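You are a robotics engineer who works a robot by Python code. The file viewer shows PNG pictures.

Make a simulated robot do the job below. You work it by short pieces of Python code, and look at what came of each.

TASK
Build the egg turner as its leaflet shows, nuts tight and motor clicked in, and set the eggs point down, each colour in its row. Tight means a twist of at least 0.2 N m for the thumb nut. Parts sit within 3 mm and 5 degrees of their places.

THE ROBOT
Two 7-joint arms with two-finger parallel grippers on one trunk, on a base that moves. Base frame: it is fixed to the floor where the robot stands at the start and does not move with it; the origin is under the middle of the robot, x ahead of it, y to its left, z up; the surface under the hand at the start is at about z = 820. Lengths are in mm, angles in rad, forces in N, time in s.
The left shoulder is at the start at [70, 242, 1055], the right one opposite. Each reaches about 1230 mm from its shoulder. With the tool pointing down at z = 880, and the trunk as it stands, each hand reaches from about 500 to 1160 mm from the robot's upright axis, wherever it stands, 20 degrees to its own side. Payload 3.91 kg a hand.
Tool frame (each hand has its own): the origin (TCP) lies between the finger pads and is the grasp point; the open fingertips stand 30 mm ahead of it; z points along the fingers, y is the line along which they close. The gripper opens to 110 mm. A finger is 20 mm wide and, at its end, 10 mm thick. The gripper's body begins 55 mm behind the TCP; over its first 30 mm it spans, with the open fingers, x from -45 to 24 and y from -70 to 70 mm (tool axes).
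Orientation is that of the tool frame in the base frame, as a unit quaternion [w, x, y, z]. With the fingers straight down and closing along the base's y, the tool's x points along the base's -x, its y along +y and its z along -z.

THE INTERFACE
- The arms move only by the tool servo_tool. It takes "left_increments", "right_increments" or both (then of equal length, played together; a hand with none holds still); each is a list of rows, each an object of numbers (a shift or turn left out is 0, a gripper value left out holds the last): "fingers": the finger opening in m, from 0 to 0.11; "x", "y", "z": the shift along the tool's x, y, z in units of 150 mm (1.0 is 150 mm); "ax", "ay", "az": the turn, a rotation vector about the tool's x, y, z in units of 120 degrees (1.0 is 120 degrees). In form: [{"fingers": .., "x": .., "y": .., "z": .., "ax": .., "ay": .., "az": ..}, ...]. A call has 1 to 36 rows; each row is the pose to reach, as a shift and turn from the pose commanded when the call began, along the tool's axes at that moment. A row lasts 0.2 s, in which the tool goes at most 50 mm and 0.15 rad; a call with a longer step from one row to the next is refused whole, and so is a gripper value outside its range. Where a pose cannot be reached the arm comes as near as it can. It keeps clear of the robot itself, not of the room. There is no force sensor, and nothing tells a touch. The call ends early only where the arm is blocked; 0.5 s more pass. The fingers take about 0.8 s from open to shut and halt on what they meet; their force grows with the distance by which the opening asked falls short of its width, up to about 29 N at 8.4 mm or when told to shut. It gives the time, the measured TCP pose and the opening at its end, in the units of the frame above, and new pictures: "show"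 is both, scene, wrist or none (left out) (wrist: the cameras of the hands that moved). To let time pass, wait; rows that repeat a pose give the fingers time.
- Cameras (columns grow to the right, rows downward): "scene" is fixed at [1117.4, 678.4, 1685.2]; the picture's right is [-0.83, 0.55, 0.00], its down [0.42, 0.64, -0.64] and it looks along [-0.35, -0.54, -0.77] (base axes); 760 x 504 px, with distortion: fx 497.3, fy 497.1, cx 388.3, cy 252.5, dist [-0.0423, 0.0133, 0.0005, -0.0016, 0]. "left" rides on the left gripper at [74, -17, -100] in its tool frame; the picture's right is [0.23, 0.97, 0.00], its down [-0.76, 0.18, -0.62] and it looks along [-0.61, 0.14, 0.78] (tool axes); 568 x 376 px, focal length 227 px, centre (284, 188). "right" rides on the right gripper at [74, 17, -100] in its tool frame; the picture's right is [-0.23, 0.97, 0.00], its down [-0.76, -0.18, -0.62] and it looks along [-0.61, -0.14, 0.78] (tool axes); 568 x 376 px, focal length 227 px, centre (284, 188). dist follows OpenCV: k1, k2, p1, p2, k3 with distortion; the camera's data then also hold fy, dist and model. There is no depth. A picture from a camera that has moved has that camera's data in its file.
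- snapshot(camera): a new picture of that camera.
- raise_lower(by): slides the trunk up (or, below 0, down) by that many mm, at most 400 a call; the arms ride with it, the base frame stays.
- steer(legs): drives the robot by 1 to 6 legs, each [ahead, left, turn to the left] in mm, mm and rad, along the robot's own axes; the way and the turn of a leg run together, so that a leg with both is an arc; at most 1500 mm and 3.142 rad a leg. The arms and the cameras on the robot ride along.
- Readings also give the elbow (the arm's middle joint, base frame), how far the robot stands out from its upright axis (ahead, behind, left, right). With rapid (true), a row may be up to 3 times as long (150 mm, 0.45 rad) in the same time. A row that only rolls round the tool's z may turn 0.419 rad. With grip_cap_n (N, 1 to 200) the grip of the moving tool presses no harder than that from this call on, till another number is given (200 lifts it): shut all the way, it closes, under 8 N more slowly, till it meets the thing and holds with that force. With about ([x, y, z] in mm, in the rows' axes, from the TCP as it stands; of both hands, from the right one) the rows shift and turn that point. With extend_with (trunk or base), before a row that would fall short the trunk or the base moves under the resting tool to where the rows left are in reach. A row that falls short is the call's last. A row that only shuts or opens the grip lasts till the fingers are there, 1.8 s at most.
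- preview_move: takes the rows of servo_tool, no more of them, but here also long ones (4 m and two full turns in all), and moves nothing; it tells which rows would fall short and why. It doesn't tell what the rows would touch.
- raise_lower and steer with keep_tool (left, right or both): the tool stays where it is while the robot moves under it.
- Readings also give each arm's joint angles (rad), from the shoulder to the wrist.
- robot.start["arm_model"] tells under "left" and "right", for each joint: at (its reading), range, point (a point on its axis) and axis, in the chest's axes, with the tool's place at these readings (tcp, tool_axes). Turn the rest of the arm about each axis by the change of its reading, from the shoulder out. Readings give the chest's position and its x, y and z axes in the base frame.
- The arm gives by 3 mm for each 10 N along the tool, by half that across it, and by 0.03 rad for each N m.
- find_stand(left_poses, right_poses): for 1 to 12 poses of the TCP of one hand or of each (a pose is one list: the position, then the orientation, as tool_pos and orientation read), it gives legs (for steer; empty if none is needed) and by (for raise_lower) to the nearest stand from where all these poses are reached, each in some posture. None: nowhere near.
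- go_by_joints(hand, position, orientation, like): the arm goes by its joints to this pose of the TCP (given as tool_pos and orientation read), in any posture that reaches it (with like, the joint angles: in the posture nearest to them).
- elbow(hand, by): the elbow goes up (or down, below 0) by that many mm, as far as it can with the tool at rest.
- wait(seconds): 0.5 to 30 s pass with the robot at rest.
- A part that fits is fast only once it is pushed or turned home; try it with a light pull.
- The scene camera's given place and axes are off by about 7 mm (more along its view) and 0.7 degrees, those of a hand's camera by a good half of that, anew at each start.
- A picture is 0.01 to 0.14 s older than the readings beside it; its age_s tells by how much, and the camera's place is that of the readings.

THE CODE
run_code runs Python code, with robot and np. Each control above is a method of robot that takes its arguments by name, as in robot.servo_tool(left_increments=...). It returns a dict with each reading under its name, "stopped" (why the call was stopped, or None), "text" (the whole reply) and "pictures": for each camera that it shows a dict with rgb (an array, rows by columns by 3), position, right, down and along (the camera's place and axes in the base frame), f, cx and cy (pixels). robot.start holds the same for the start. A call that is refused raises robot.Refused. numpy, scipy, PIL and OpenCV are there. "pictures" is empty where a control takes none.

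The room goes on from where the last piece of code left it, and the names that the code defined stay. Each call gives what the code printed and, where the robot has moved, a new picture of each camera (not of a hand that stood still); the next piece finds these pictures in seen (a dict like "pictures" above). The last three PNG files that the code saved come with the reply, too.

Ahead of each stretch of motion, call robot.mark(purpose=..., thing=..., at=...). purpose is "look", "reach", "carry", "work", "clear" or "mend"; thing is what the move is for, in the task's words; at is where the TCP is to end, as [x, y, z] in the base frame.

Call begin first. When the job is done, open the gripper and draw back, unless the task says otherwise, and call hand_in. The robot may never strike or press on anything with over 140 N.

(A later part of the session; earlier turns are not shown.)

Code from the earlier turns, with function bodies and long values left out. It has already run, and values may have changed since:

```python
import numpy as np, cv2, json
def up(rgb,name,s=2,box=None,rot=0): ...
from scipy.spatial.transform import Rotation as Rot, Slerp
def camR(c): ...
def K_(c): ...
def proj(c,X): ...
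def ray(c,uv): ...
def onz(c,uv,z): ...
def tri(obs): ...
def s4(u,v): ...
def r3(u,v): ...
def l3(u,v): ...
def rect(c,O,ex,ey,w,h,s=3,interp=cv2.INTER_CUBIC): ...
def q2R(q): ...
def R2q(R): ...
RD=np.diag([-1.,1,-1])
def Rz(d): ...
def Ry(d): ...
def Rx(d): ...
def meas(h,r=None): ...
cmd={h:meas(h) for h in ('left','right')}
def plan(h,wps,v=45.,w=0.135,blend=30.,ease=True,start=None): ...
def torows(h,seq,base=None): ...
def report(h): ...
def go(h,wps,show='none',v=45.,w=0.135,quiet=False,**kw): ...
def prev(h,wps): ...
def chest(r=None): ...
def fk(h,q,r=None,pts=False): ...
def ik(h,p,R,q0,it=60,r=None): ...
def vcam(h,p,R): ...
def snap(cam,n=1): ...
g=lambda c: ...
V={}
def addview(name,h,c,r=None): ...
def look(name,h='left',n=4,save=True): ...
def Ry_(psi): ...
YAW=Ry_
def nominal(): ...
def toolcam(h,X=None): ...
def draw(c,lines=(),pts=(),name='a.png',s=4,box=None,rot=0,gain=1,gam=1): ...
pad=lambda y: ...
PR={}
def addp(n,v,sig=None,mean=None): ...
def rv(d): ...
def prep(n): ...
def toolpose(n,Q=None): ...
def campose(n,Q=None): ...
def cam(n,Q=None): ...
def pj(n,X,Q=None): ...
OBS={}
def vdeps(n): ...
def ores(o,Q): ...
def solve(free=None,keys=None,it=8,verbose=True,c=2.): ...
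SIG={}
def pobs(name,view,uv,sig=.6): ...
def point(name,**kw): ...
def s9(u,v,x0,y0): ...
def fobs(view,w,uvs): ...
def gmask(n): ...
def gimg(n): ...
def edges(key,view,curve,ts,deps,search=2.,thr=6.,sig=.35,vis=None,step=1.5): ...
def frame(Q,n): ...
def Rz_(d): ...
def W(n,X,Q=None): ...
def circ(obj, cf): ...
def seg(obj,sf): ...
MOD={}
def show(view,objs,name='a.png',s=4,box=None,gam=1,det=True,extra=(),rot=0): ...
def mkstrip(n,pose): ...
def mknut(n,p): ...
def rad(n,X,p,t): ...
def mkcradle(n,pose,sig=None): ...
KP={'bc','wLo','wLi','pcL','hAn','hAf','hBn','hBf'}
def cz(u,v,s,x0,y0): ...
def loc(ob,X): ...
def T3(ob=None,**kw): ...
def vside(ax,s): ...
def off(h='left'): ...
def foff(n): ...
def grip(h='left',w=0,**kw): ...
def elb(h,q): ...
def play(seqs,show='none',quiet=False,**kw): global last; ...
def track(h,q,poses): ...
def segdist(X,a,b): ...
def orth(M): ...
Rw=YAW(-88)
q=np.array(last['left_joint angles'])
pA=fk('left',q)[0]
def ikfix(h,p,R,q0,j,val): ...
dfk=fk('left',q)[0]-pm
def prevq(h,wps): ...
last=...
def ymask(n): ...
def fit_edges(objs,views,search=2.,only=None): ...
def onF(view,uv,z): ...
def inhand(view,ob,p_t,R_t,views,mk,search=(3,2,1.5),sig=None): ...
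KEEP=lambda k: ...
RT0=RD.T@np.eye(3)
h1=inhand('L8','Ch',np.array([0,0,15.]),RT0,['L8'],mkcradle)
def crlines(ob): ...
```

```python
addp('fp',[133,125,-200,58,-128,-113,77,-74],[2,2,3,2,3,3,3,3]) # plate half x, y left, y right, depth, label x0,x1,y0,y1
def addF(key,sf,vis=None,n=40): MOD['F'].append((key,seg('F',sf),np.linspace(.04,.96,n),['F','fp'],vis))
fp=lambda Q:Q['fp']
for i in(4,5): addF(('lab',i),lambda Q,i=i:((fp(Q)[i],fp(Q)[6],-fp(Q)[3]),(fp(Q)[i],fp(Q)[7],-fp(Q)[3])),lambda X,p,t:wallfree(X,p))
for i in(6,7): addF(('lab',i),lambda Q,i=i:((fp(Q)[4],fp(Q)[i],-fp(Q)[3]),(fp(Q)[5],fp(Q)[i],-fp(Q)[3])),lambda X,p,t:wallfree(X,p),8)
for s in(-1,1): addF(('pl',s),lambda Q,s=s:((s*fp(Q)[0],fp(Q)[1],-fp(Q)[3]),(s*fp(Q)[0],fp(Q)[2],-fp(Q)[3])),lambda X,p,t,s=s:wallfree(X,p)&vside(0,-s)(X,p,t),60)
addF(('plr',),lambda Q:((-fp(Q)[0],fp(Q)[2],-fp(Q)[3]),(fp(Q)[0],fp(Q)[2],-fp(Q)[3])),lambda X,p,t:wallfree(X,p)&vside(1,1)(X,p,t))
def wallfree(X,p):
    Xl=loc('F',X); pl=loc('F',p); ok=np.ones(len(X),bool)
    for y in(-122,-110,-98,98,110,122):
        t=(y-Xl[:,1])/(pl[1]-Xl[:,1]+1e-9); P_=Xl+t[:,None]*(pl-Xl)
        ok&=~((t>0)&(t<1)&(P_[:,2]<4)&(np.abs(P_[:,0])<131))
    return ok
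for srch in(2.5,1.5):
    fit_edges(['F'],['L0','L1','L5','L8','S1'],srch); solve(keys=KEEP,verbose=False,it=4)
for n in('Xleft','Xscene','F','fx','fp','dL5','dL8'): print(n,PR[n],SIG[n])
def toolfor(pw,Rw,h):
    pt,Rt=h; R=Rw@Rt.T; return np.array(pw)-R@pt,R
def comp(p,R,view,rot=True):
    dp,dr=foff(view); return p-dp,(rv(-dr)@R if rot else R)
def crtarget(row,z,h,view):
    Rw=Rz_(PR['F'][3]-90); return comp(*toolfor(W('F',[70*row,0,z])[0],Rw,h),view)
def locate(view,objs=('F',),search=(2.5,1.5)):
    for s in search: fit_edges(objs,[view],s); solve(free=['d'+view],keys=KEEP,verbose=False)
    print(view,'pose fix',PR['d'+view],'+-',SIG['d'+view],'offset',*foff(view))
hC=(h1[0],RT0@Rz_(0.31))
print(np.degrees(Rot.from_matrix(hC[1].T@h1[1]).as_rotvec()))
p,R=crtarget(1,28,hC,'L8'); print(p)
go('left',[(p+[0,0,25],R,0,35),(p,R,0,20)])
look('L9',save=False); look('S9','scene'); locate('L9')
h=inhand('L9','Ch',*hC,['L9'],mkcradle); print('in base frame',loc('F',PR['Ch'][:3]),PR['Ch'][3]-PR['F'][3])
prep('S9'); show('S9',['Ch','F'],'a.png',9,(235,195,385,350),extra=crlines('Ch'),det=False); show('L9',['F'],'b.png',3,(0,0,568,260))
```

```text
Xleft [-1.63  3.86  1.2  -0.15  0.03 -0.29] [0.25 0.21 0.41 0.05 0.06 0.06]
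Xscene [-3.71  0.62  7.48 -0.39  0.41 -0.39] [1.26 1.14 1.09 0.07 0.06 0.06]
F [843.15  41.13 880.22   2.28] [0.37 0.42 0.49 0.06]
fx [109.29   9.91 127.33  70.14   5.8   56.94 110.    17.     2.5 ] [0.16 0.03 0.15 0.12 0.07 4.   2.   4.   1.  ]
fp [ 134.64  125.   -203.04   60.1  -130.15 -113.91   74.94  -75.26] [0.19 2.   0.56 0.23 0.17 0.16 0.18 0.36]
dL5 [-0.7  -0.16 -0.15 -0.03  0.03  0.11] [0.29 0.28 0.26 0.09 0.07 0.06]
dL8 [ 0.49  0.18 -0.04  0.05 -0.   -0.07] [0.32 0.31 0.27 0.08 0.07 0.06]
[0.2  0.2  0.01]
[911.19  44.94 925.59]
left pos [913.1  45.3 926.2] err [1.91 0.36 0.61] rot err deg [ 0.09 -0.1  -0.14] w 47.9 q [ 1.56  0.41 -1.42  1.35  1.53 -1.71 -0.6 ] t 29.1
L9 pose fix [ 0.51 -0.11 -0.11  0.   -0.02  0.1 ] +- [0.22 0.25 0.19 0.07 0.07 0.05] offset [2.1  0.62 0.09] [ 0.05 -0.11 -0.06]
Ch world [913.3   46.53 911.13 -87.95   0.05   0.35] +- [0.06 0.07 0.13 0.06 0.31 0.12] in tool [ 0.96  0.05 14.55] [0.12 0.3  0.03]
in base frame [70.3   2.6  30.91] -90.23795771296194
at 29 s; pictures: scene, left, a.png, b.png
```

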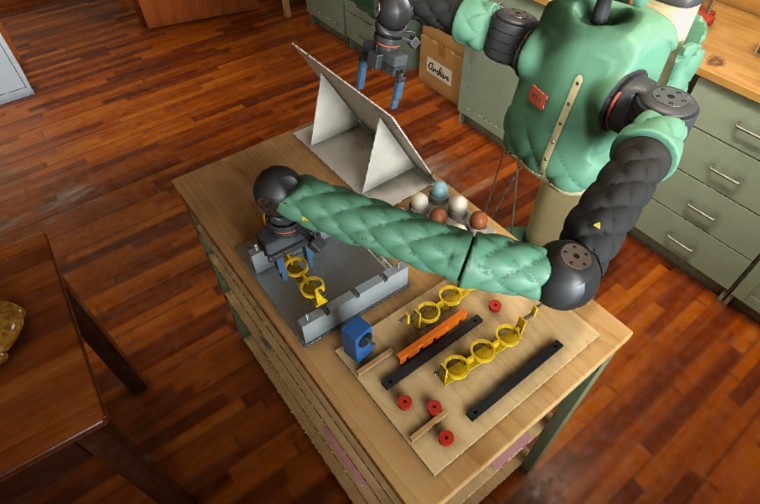

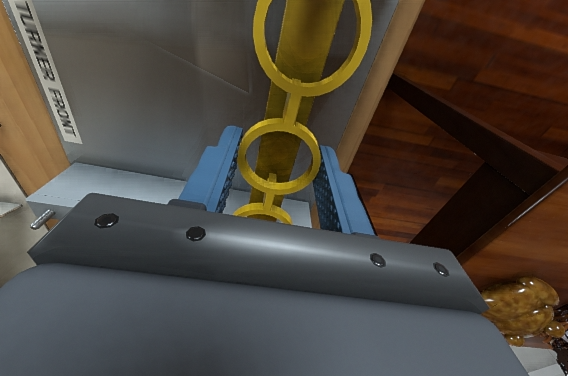

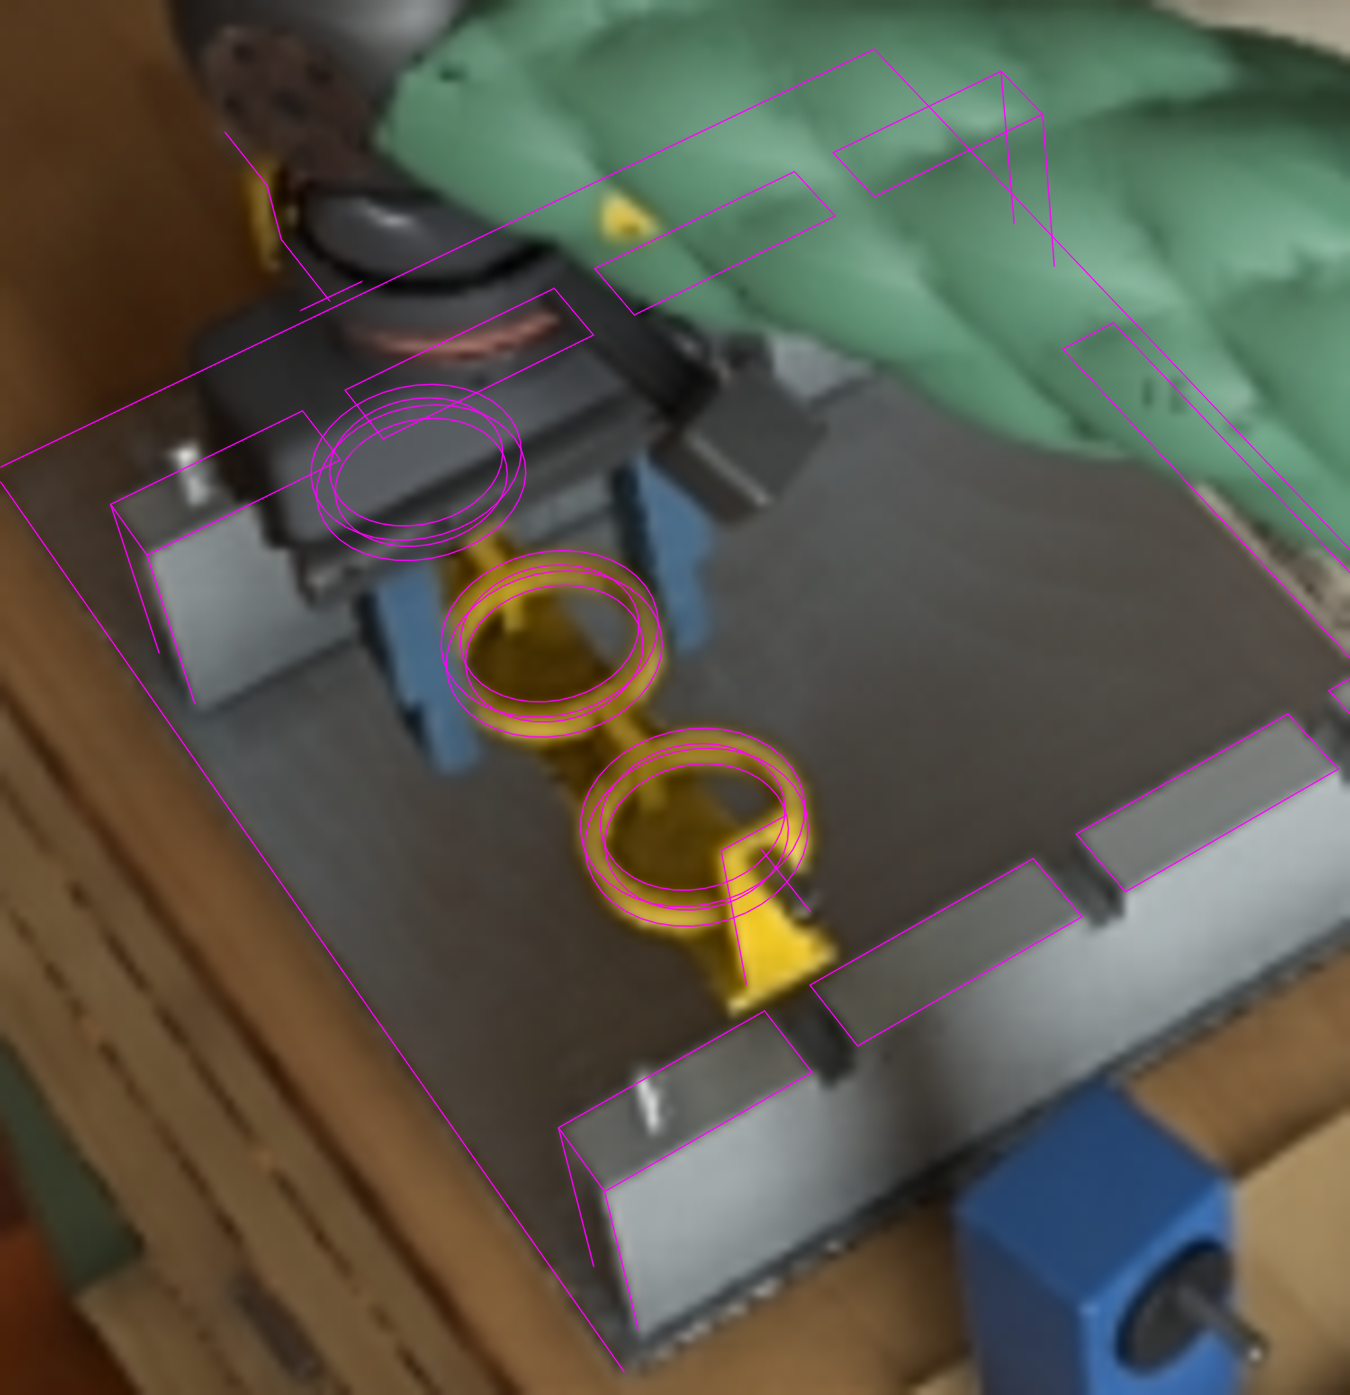

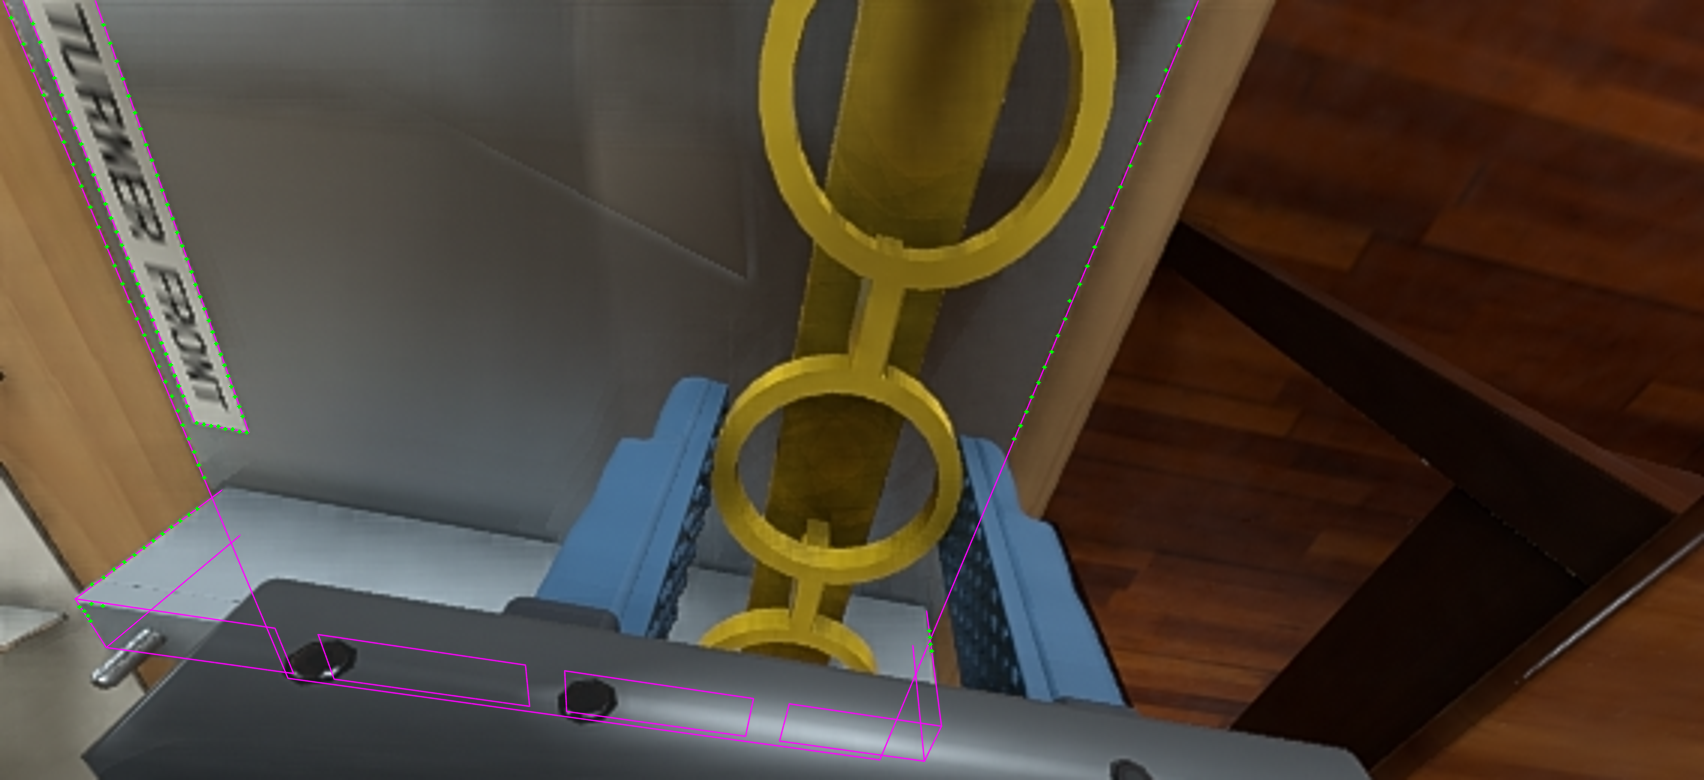

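```python
p,R=crtarget(1,24,hC,'L9')
go('left',[(p,R,0,5)])
look('L10',save=False); locate('L10')
h=inhand('L10','Ch',*hC,['L10'],mkcradle); print('in base frame',loc('F',PR['Ch'][:3]),PR['Ch'][3]-PR['F'][3])
```

```text
left pos [911.8  42.6 919. ] err [0.83 0.28 0.35] rot err deg [ 0.13 -0.03 -0.41] w 47.9 q [ 1.56  0.41 -1.44  1.36  1.53 -1.69 -0.6 ] t 30.0
L10 pose fix [ 0.46 -0.03  0.25  0.04  0.05  0.03] +- [0.22 0.26 0.19 0.06 0.07 0.05] offset [ 1.76 -0.2  -0.07] [ 0.15  0.04 -0.34]
Ch world [912.79  43.21 904.34 -87.98  -0.43   0.21] +- [0.05 0.07 0.12 0.06 0.28 0.12] in tool [ 1.07  0.13 14.24] [-0.28  0.11  0.02]
in base frame [69.67 -0.69 24.12] -90.2595735266098
at 30 s; pictures: scene, left
```

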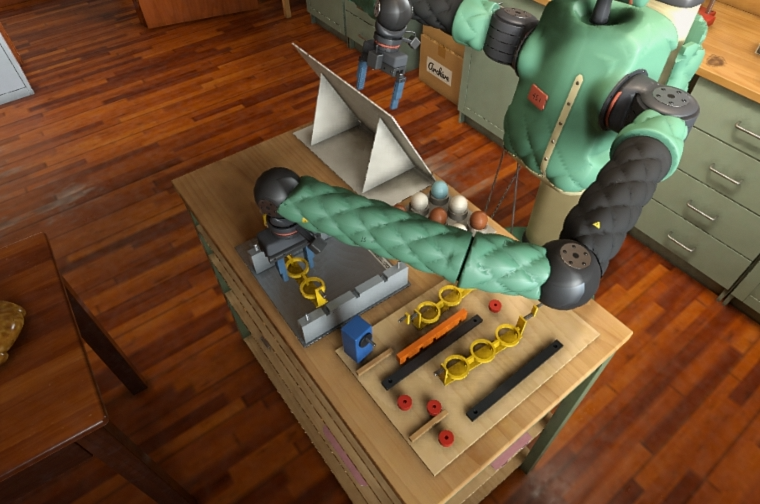

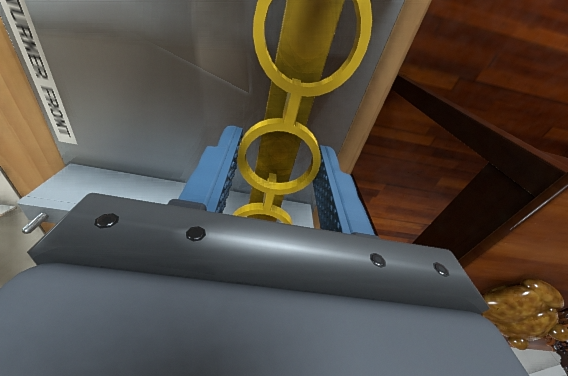

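```python
p,R=crtarget(1,-17,hC,'L10')
go('left',[(p+[0,0,34],R,0,7),(p,R,0,10)])
look('L11',save=False); look('S11','scene'); locate('L11')
h=inhand('L11','Ch',*hC,['L11'],mkcradle); print('in base frame',loc('F',PR['Ch'][:3]),PR['Ch'][3]-PR['F'][3])
prep('S11'); show('S11',[],'a.png',14,(280,255,370,345),extra=crlines('Ch'),det=False); show('L11',['F'],'b.png',3,(0,0,568,260))
```

```text
left pos [910.7  42.2 879.1] err [-0.61 -0.94  1.28] rot err deg [ 0.15 -0.12 -0.04] w 47.9 q [ 1.52  0.42 -1.44  1.37  1.5  -1.65 -0.59] t 31.5
L11 pose fix [ 0.54  0.28  0.08 -0.06 -0.06 -0.1 ] +- [0.21 0.31 0.19 0.09 0.08 0.06] offset [ 0.81 -0.5   0.19] [ 0.04 -0.16 -0.19]
Ch world [912.18  43.52 863.44 -87.48   0.44   0.35] +- [0.06 0.07 0.13 0.06 0.31 0.12] in tool [ 0.91  0.05 14.57] [0.24 0.46 0.09]
in base frame [ 69.07  -0.36 -16.78] -89.75848884548947
at 32 s; pictures: scene, left, a.png, b.png
```

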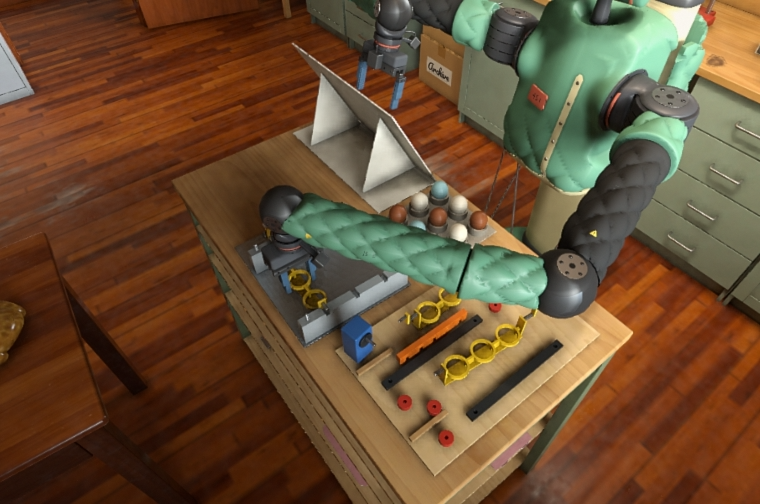

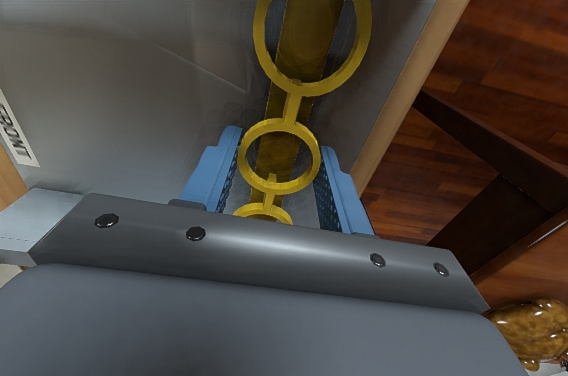

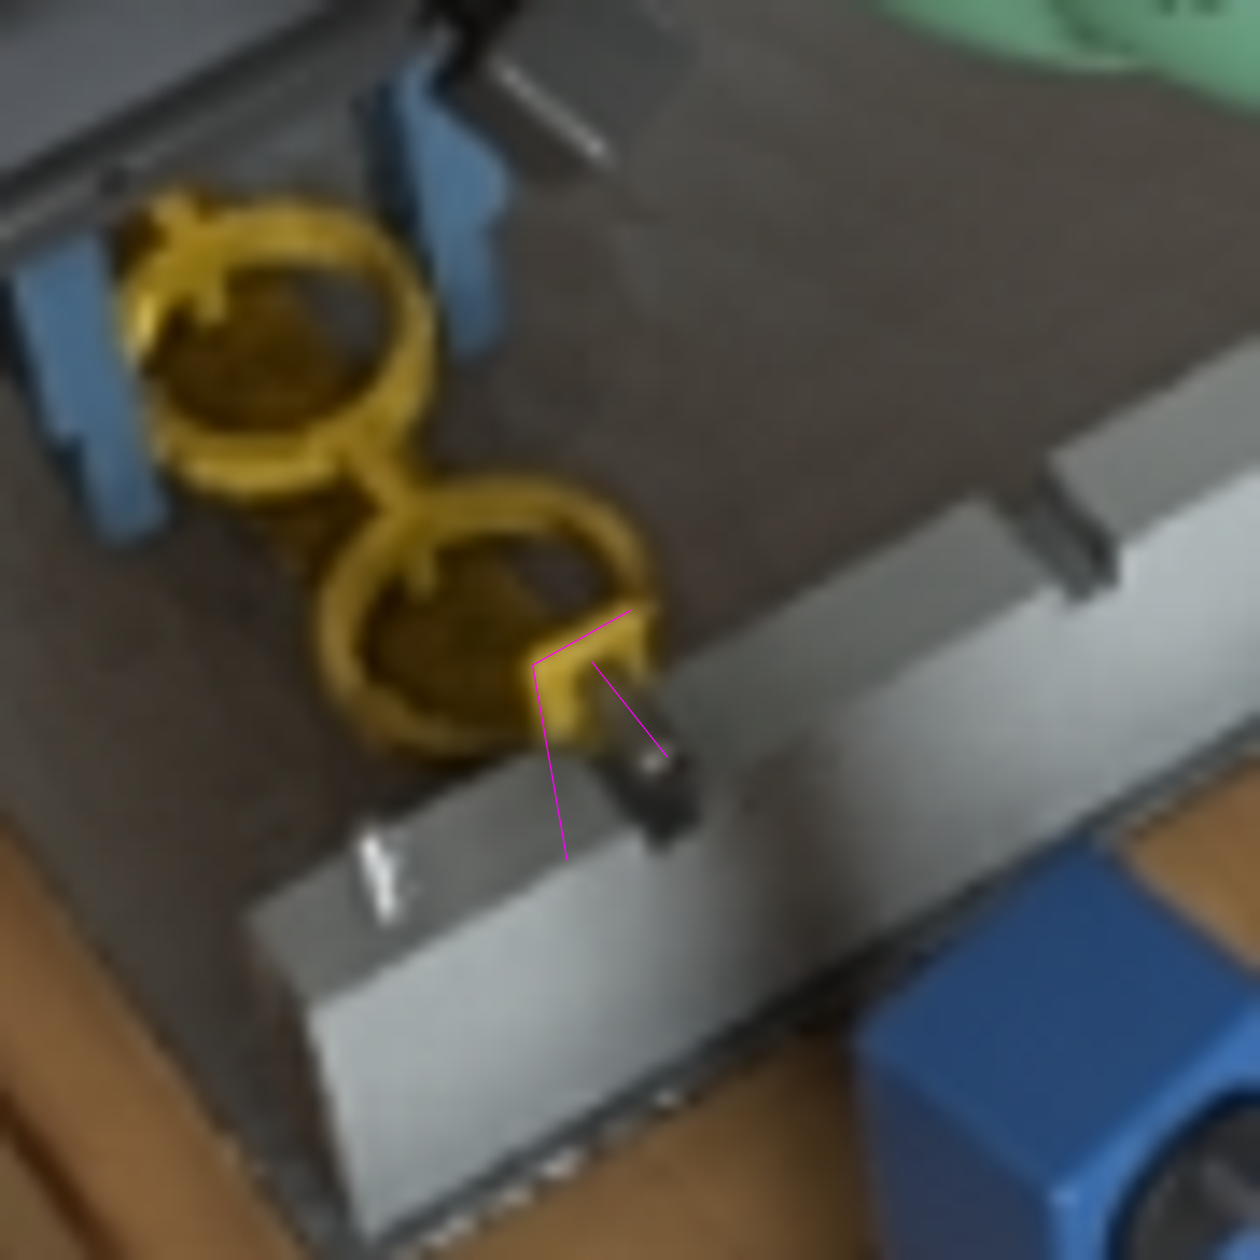

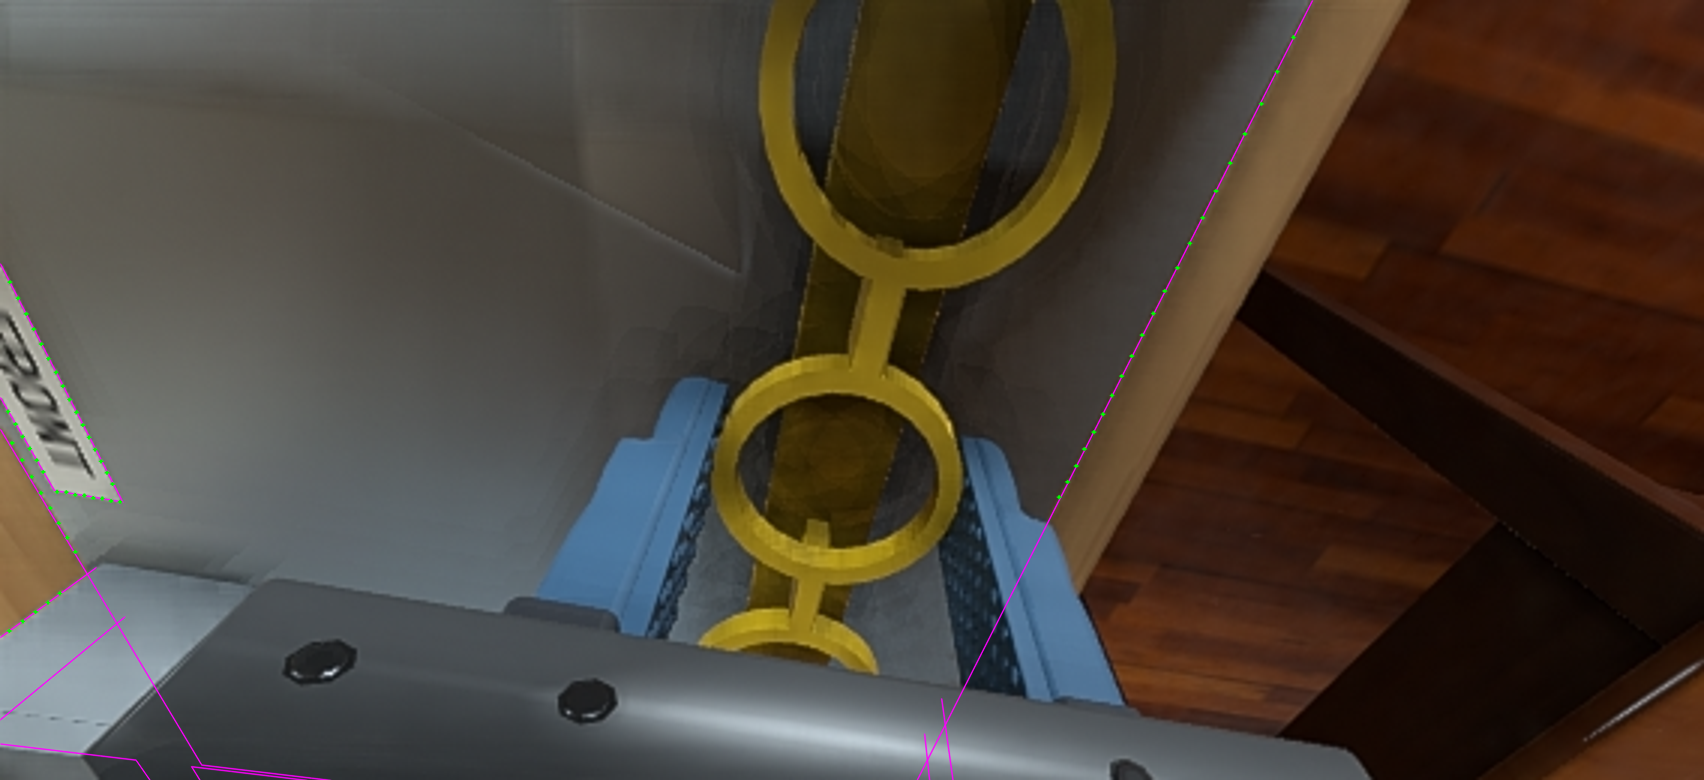

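```python
def onFy(view,uv,y):
    c=cam(view); d=ray(c,uv)@frame(PR,'F')[1]; o=loc('F',c['position']); return o+d*(y-o[1])/d[1]
for uv in[(658,850),(698,822),(1075,602),(1118,578)]: print(onFy('S11',cz(*uv,14,280,255),119.2))
for uv in[(488,631),(513,635)]: print(onFy('L8',cz(*uv,3.2,0,0),-99.4))
p,R=crtarget(1,-29,hC,'L11')
go('left',[(p,R,0,4)])
look('L12',save=False); look('S12','scene'); locate('L12')
h=inhand('L12','Ch',*hC,['L12'],mkcradle); print('in base frame',loc('F',PR['Ch'][:3]),PR['Ch'][3]-PR['F'][3])
prep('S12'); show('S12',[],'a.png',14,(280,255,370,345),extra=crlines('Ch'),det=False)
```

```text
[ 72.78 119.2   -8.31]
[ 66.09 119.2   -7.19]
[  2.45 119.2   -6.69]
[ -4.99 119.2   -6.89]
[-75.28 -99.4   -7.2 ]
[-66.37 -99.4   -7.23]
left pos [911.6  42.1 866.7] err [-0.66 -1.33  1.15] rot err deg [-0.03 -0.24 -0.21] w 47.9 q [ 1.51  0.41 -1.45  1.36  1.48 -1.64 -0.6 ] t 32.7
L12 pose fix [ 0.99  0.24  0.32 -0.01 -0.15 -0.09] +- [0.21 0.32 0.2  0.11 0.09 0.07] offset [ 1.11 -0.71  1.44] [-0.05 -0.51 -0.27]
Ch world [913.48  43.5  852.39 -87.78   0.56   0.33] +- [0.05 0.07 0.13 0.06 0.31 0.12] in tool [ 0.8   0.04 14.6 ] [0.22 0.44 0.02]
in base frame [ 70.36  -0.44 -27.83] -90.05879267449365
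at 33 s; pictures: scene, left, a.png
```

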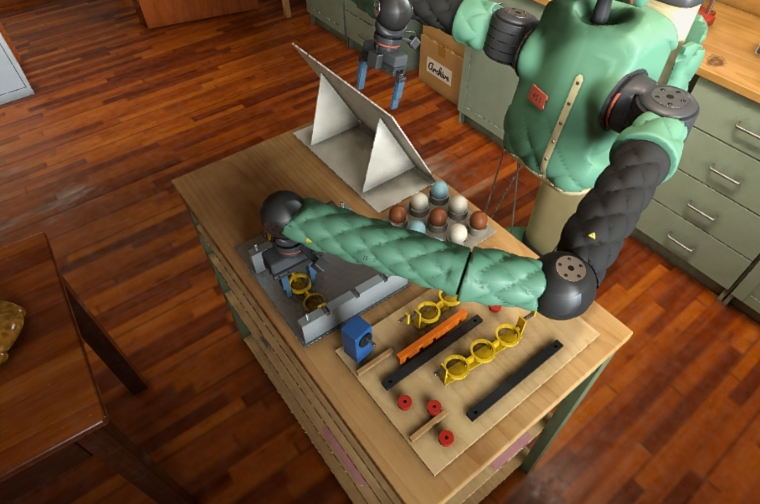

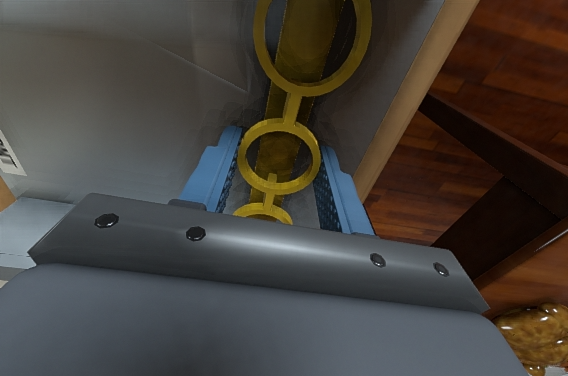

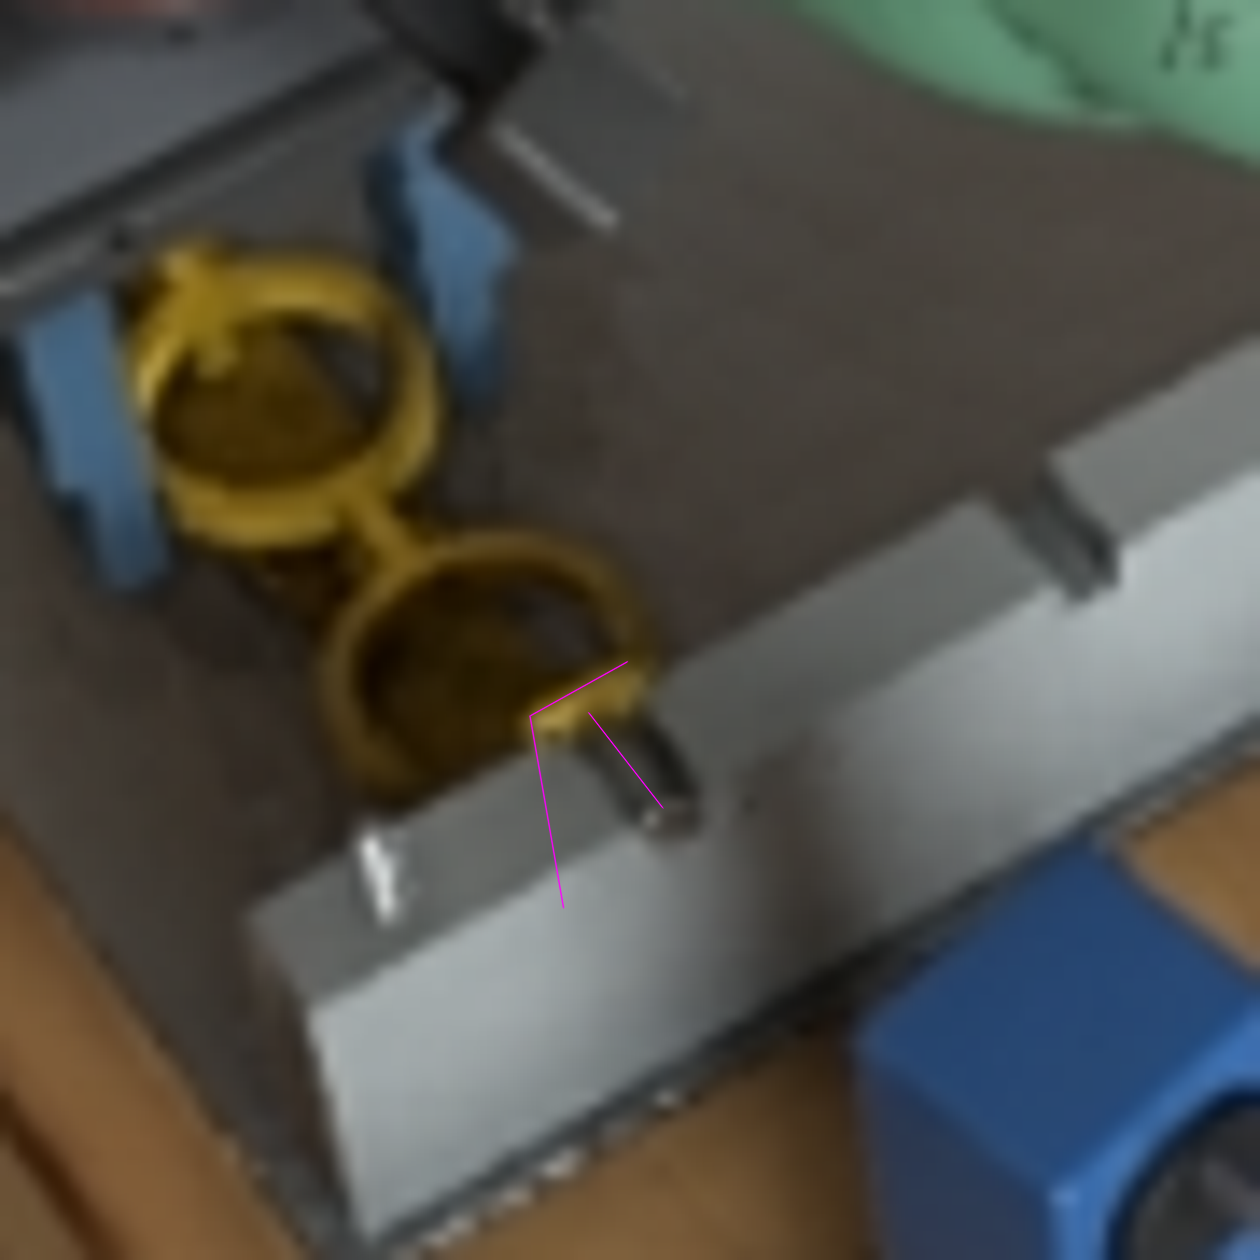

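```python
robot.mark(purpose='clear',thing='first cradle',at=[912,42,950])
p,R=cmd['left']
play({'left':[(p+[0,0,.8],R,54),(p+[0,0,1],R,60),(p+[0,0,1],R,60)]+plan('left',[(p+[0,0,50],R,60,30)],start=(p+[0,0,1],R,60),ease=False)},quiet=True)
c2=PR['C2'].copy()
robot.mark(purpose='reach',thing='second cradle',at=[c2[0],c2[1],862])
go('left',[(p+[-15,12,90],Rz(8)@R,62),((c2[0]+10,c2[1]-8,950),YAW(c2[3]),62),((c2[0],c2[1],905),YAW(c2[3]),62,25)])
look('L13',save=False); look('S13','scene'); prep('S13')
mkcradle('CA',[*W('F',[70,0,-27.8])[0],PR['F'][3]-90,0,0],[3,3,3,2,5,1])
locate('L13',['C2','SA'])
for s in(2,1.5): fit_edges(['CA'],['S13'],s); solve(free=['CA'],keys=KEEP,verbose=False)
print(loc('F',PR['CA'][:3]),PR['CA'][3:])
show('S13',['CA'],'a.png',10,(235,205,375,345),extra=crlines('CA'),det=False); show('L13',['C2','SA'],'b.png',3,(0,0,568,260))
```

```text
left pos [663.7 248.7 906. ] err [-0.05  3.39  1.  ] rot err deg [ 0.    0.   -0.01] w 62.0 q [ 1.52  0.99 -1.41  2.09  1.6  -1.68  1.22] t 38.6
L13 pose fix [ 0.83 -0.3   0.   -0.07 -0.11 -0.12] +- [0.11 0.11 0.15 0.09 0.08 0.04] offset [0.69 1.8  1.17] [-0.05 -0.16 -0.19]
[ 70.01  -0.27 -29.52] [-87.9   -1.56   0.54]
at 39 s; pictures: scene, left, a.png, b.png
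```

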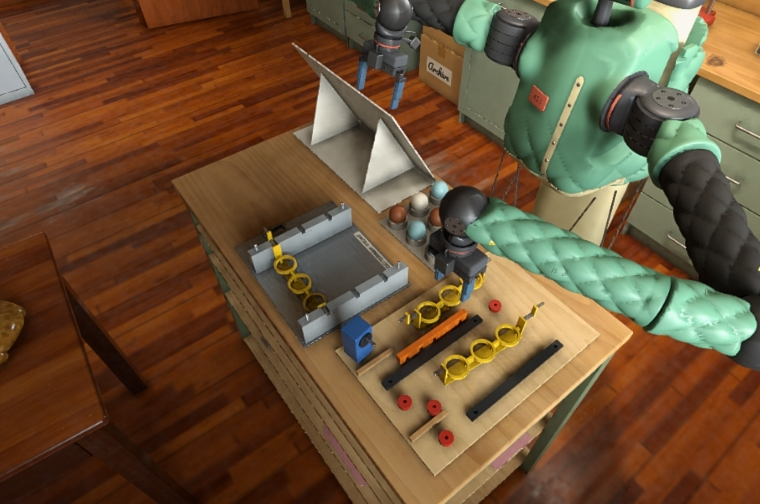

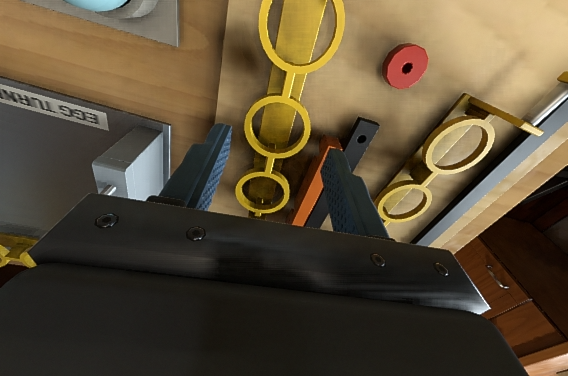

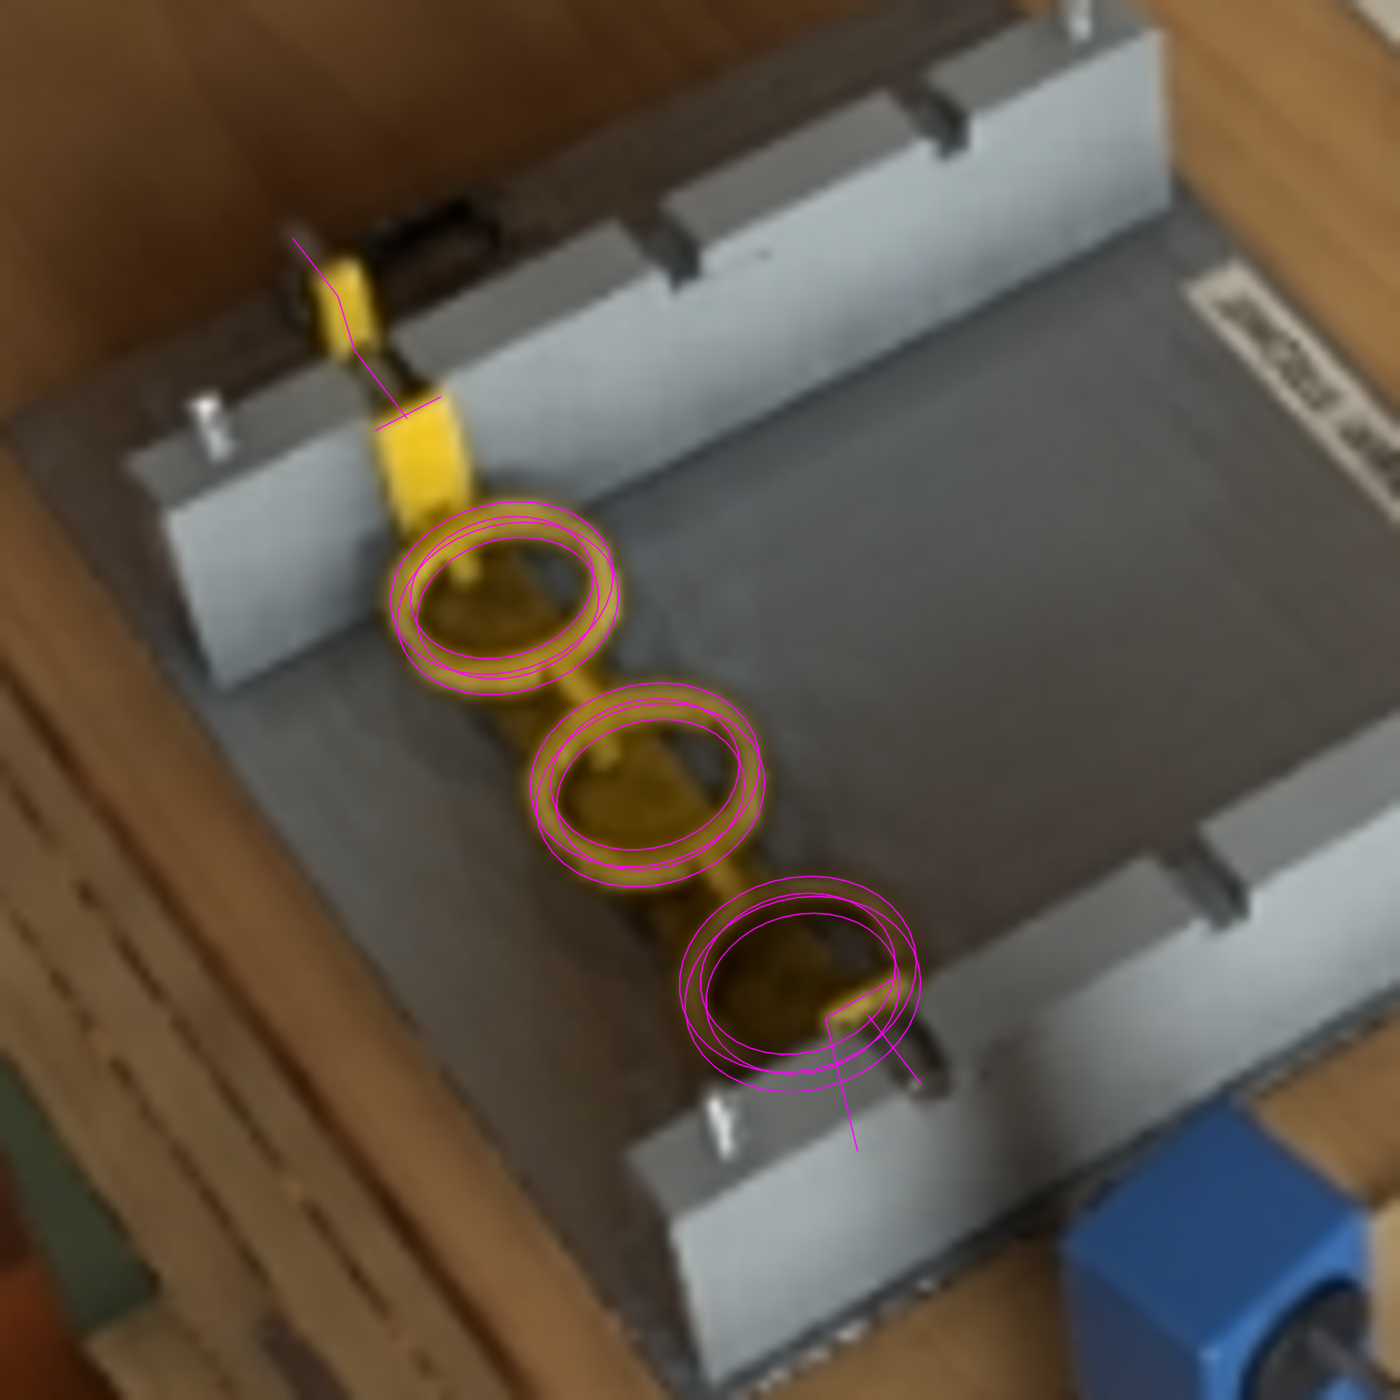

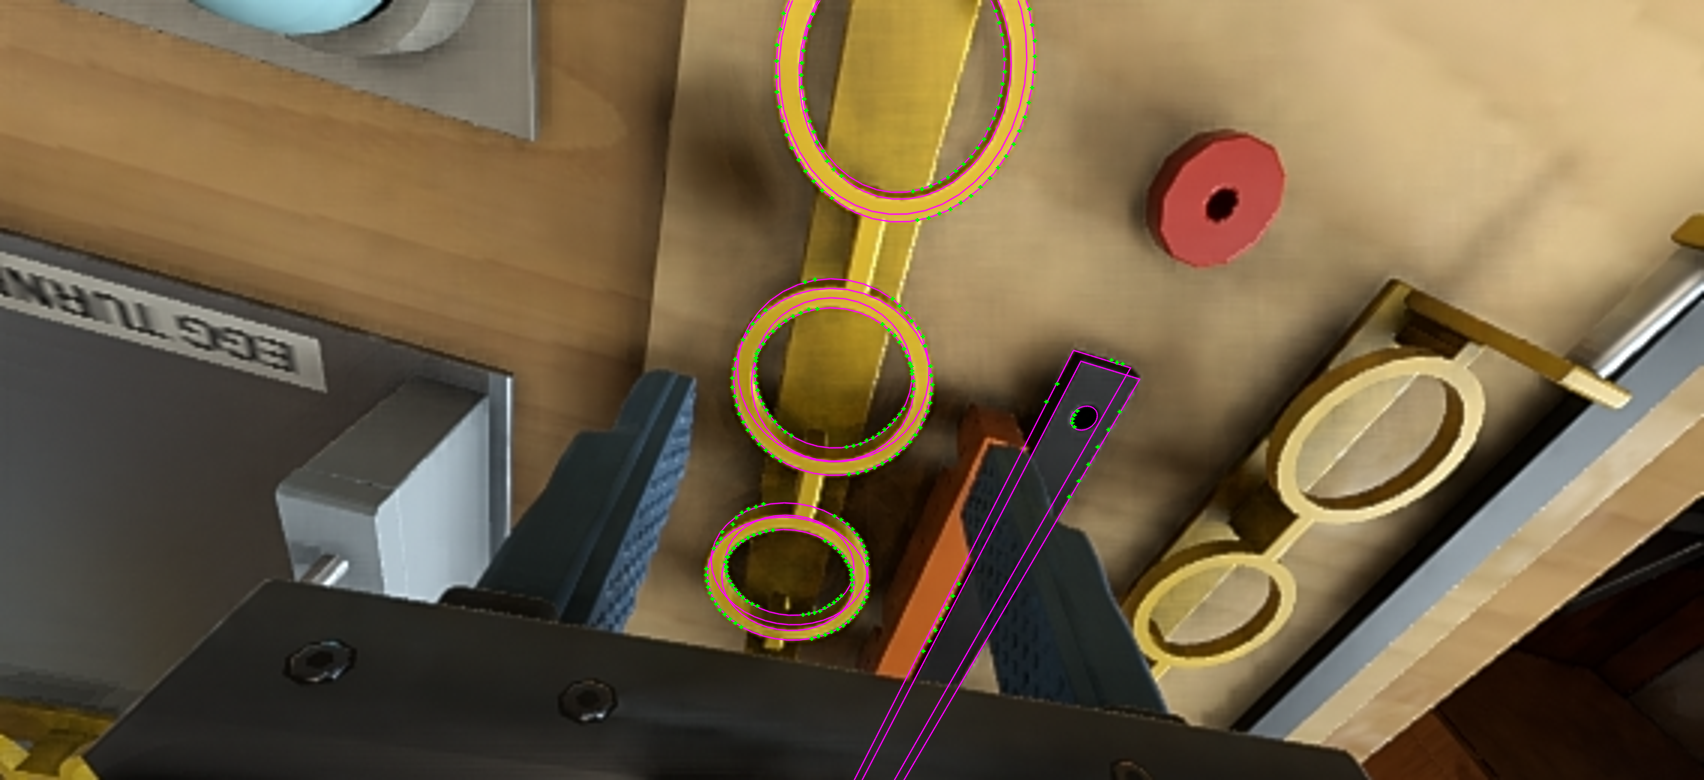

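```python
fit_edges(['N1','C3','F'],['L13'],1.5); solve(keys=lambda k:KEEP(k) and not (k[0]=='e' and k[1][0]=='CA'),verbose=False,it=3)
for k in OBS:
    if k[0]=='e' and k[1][0]=='CA': OBS[k]['tmp']=True
for n in('Xleft','F','C2','C3'): print(n,PR[n],SIG[n])
c2=PR['C2'].copy(); o=foff('L13')[0]*.7
go('left',[((c2[0]-o[0],c2[1]-o[1],862-o[2]),YAW(c2[3]+.1),60,22)],quiet=True); grip('left',0)
assert 46<last['left_gripper_width']<50
robot.mark(purpose='carry',thing='second cradle',at=[843,41,867])
p=cmd['left'][0]; pt,Rt=comp(*toolfor(W('F',[0,0,26])[0],Rz_(PR['F'][3]-90),hC),'L10')
go('left',[(p+[0,0,50],None,0,30),(p+[10,-8,100],None,0),(pt+[-8,8,42],Rt,0),(pt+[0,0,15],Rt,0,22),(pt,Rt,0,10)])
look('L14',save=False); look('S14','scene'); locate('L14')
h=inhand('L14','Ch',np.array([0,0,15.]),RT0,['L14'],mkcradle); print('in base frame',loc('F',PR['Ch'][:3]),PR['Ch'][3]-PR['F'][3])
show('L14',['F','Ch'],'b.png',3,(0,0,568,260))
```

```text
Xleft [-1.54  3.91  1.15 -0.12  0.   -0.21] [0.21 0.19 0.4  0.04 0.04 0.05]
F [842.48  41.14 880.52   2.22] [0.23 0.26 0.43 0.05]
C2 [663.36 245.27 846.9    6.83] [0.2  0.21 0.45 0.06]
C3 [693.45 383.11 846.67 178.82] [0.22 0.21 0.45 0.05]
left pos [665.  243.4 869.6] err [ 1.79 -0.58  8.47] rot err deg [ 0.02 -0.34 -0.16] w 47.9 q [ 1.47  0.98 -1.43  2.09  1.55 -1.64  1.22] t 40.8
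left pos [841.6  40.2 919.8] err [ 0.39 -0.21 -1.42] rot err deg [0.14 0.07 0.28] w 47.9 q [ 1.54  0.48 -1.41  1.57  1.53 -1.71 -0.45] t 45.7
L14 pose fix [-0.17 -0.26  0.22 -0.    0.02  0.05] +- [0.24 0.13 0.09 0.07 0.08 0.03] offset [ 0.36  0.13 -1.54] [0.09 0.12 0.3 ]
Ch world [841.94  40.99 902.91 -87.22   0.68  -1.2 ] +- [0.07 0.11 0.21 0.08 0.47 0.18] in tool [ 0.45  0.4  16.76] [ 0.73 -1.15  0.25]
in base frame [-0.55 -0.13 22.39] -89.43884764163433
at 46 s; pictures: scene, left, b.png
```

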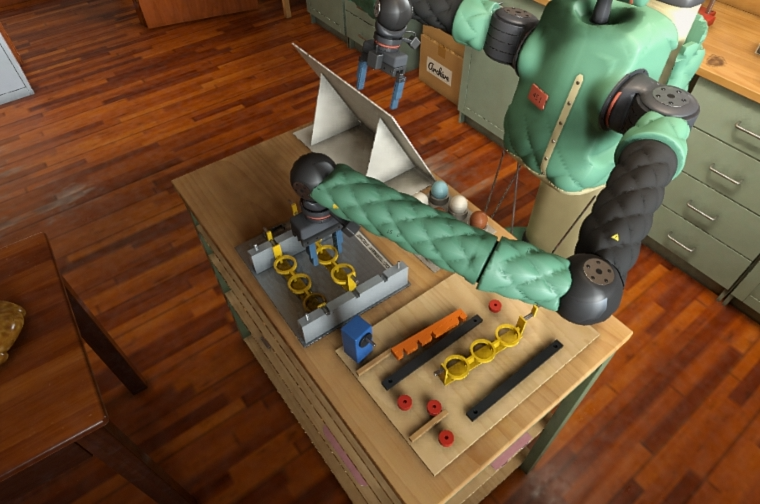

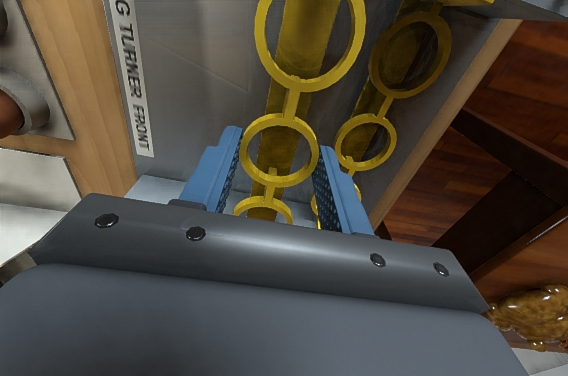

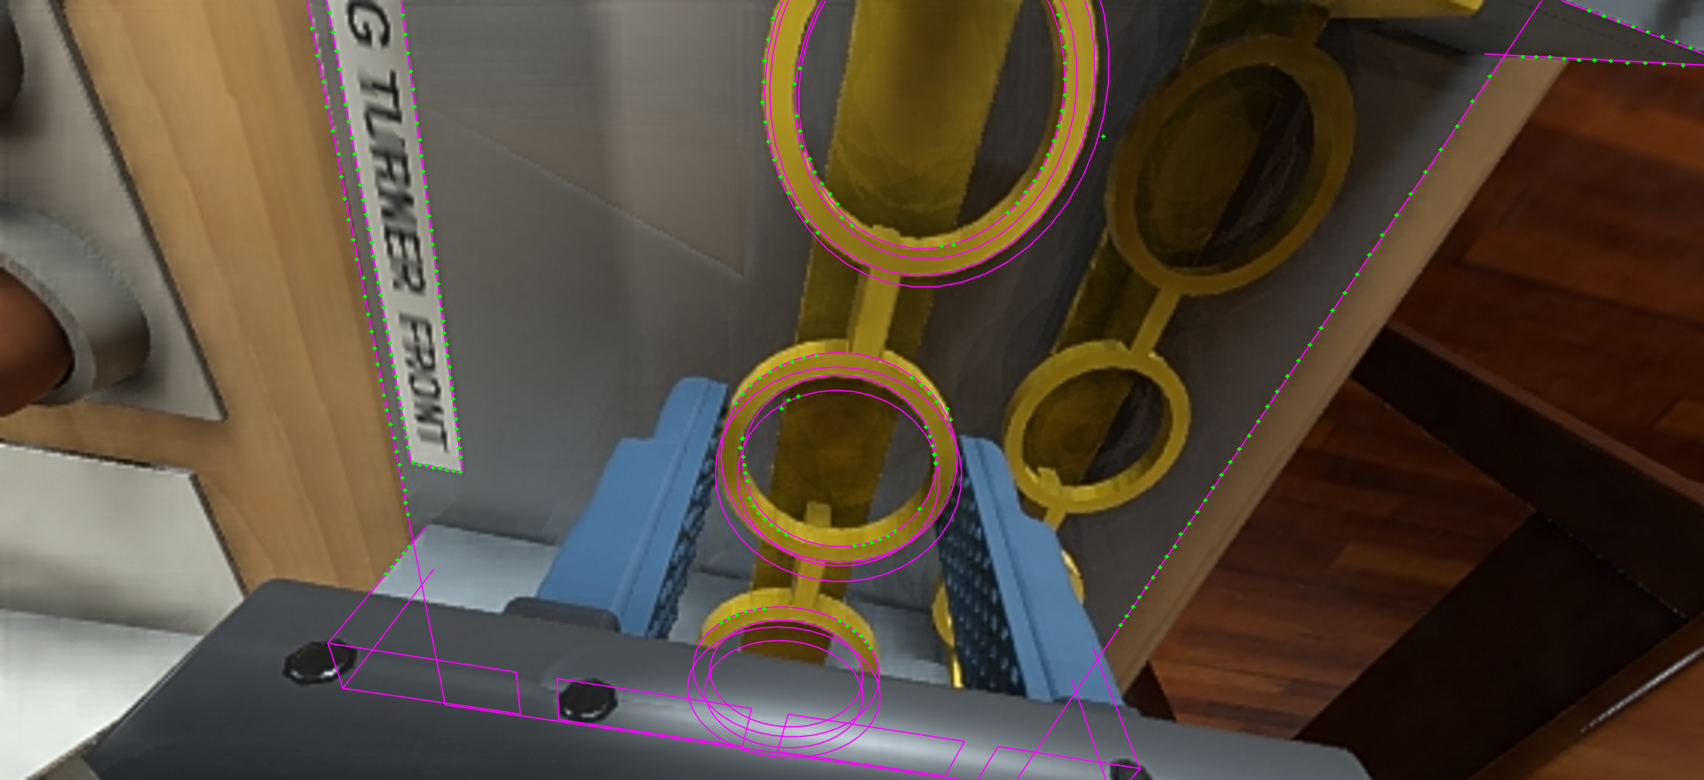

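```python
h=inhand('L14','Ch',np.array([0.5,0,22.]),RT0,['L14'],mkcradle); print('in base frame',loc('F',PR['Ch'][:3]),PR['Ch'][3]-PR['F'][3])
show('L14',['Ch'],'b.png',5,(200,0,420,230))
prep('S14'); show('S14',['SA'],'a.png',11,(335,285,495,405),det=False); show('S14',[],'c.png',10,(255,190,395,330),det=False,extra=crlines('Ch'))
```

```text
Ch world [841.57  41.18 897.17 -86.99   0.05   0.14] +- [0.05 0.07 0.14 0.06 0.32 0.13] in tool [ 0.66  0.04 22.5 ] [0.1  0.19 0.48]
in base frame [-0.91  0.07 16.65] -89.20681266338515
at 46 s; pictures: b.png, a.png, c.png
```

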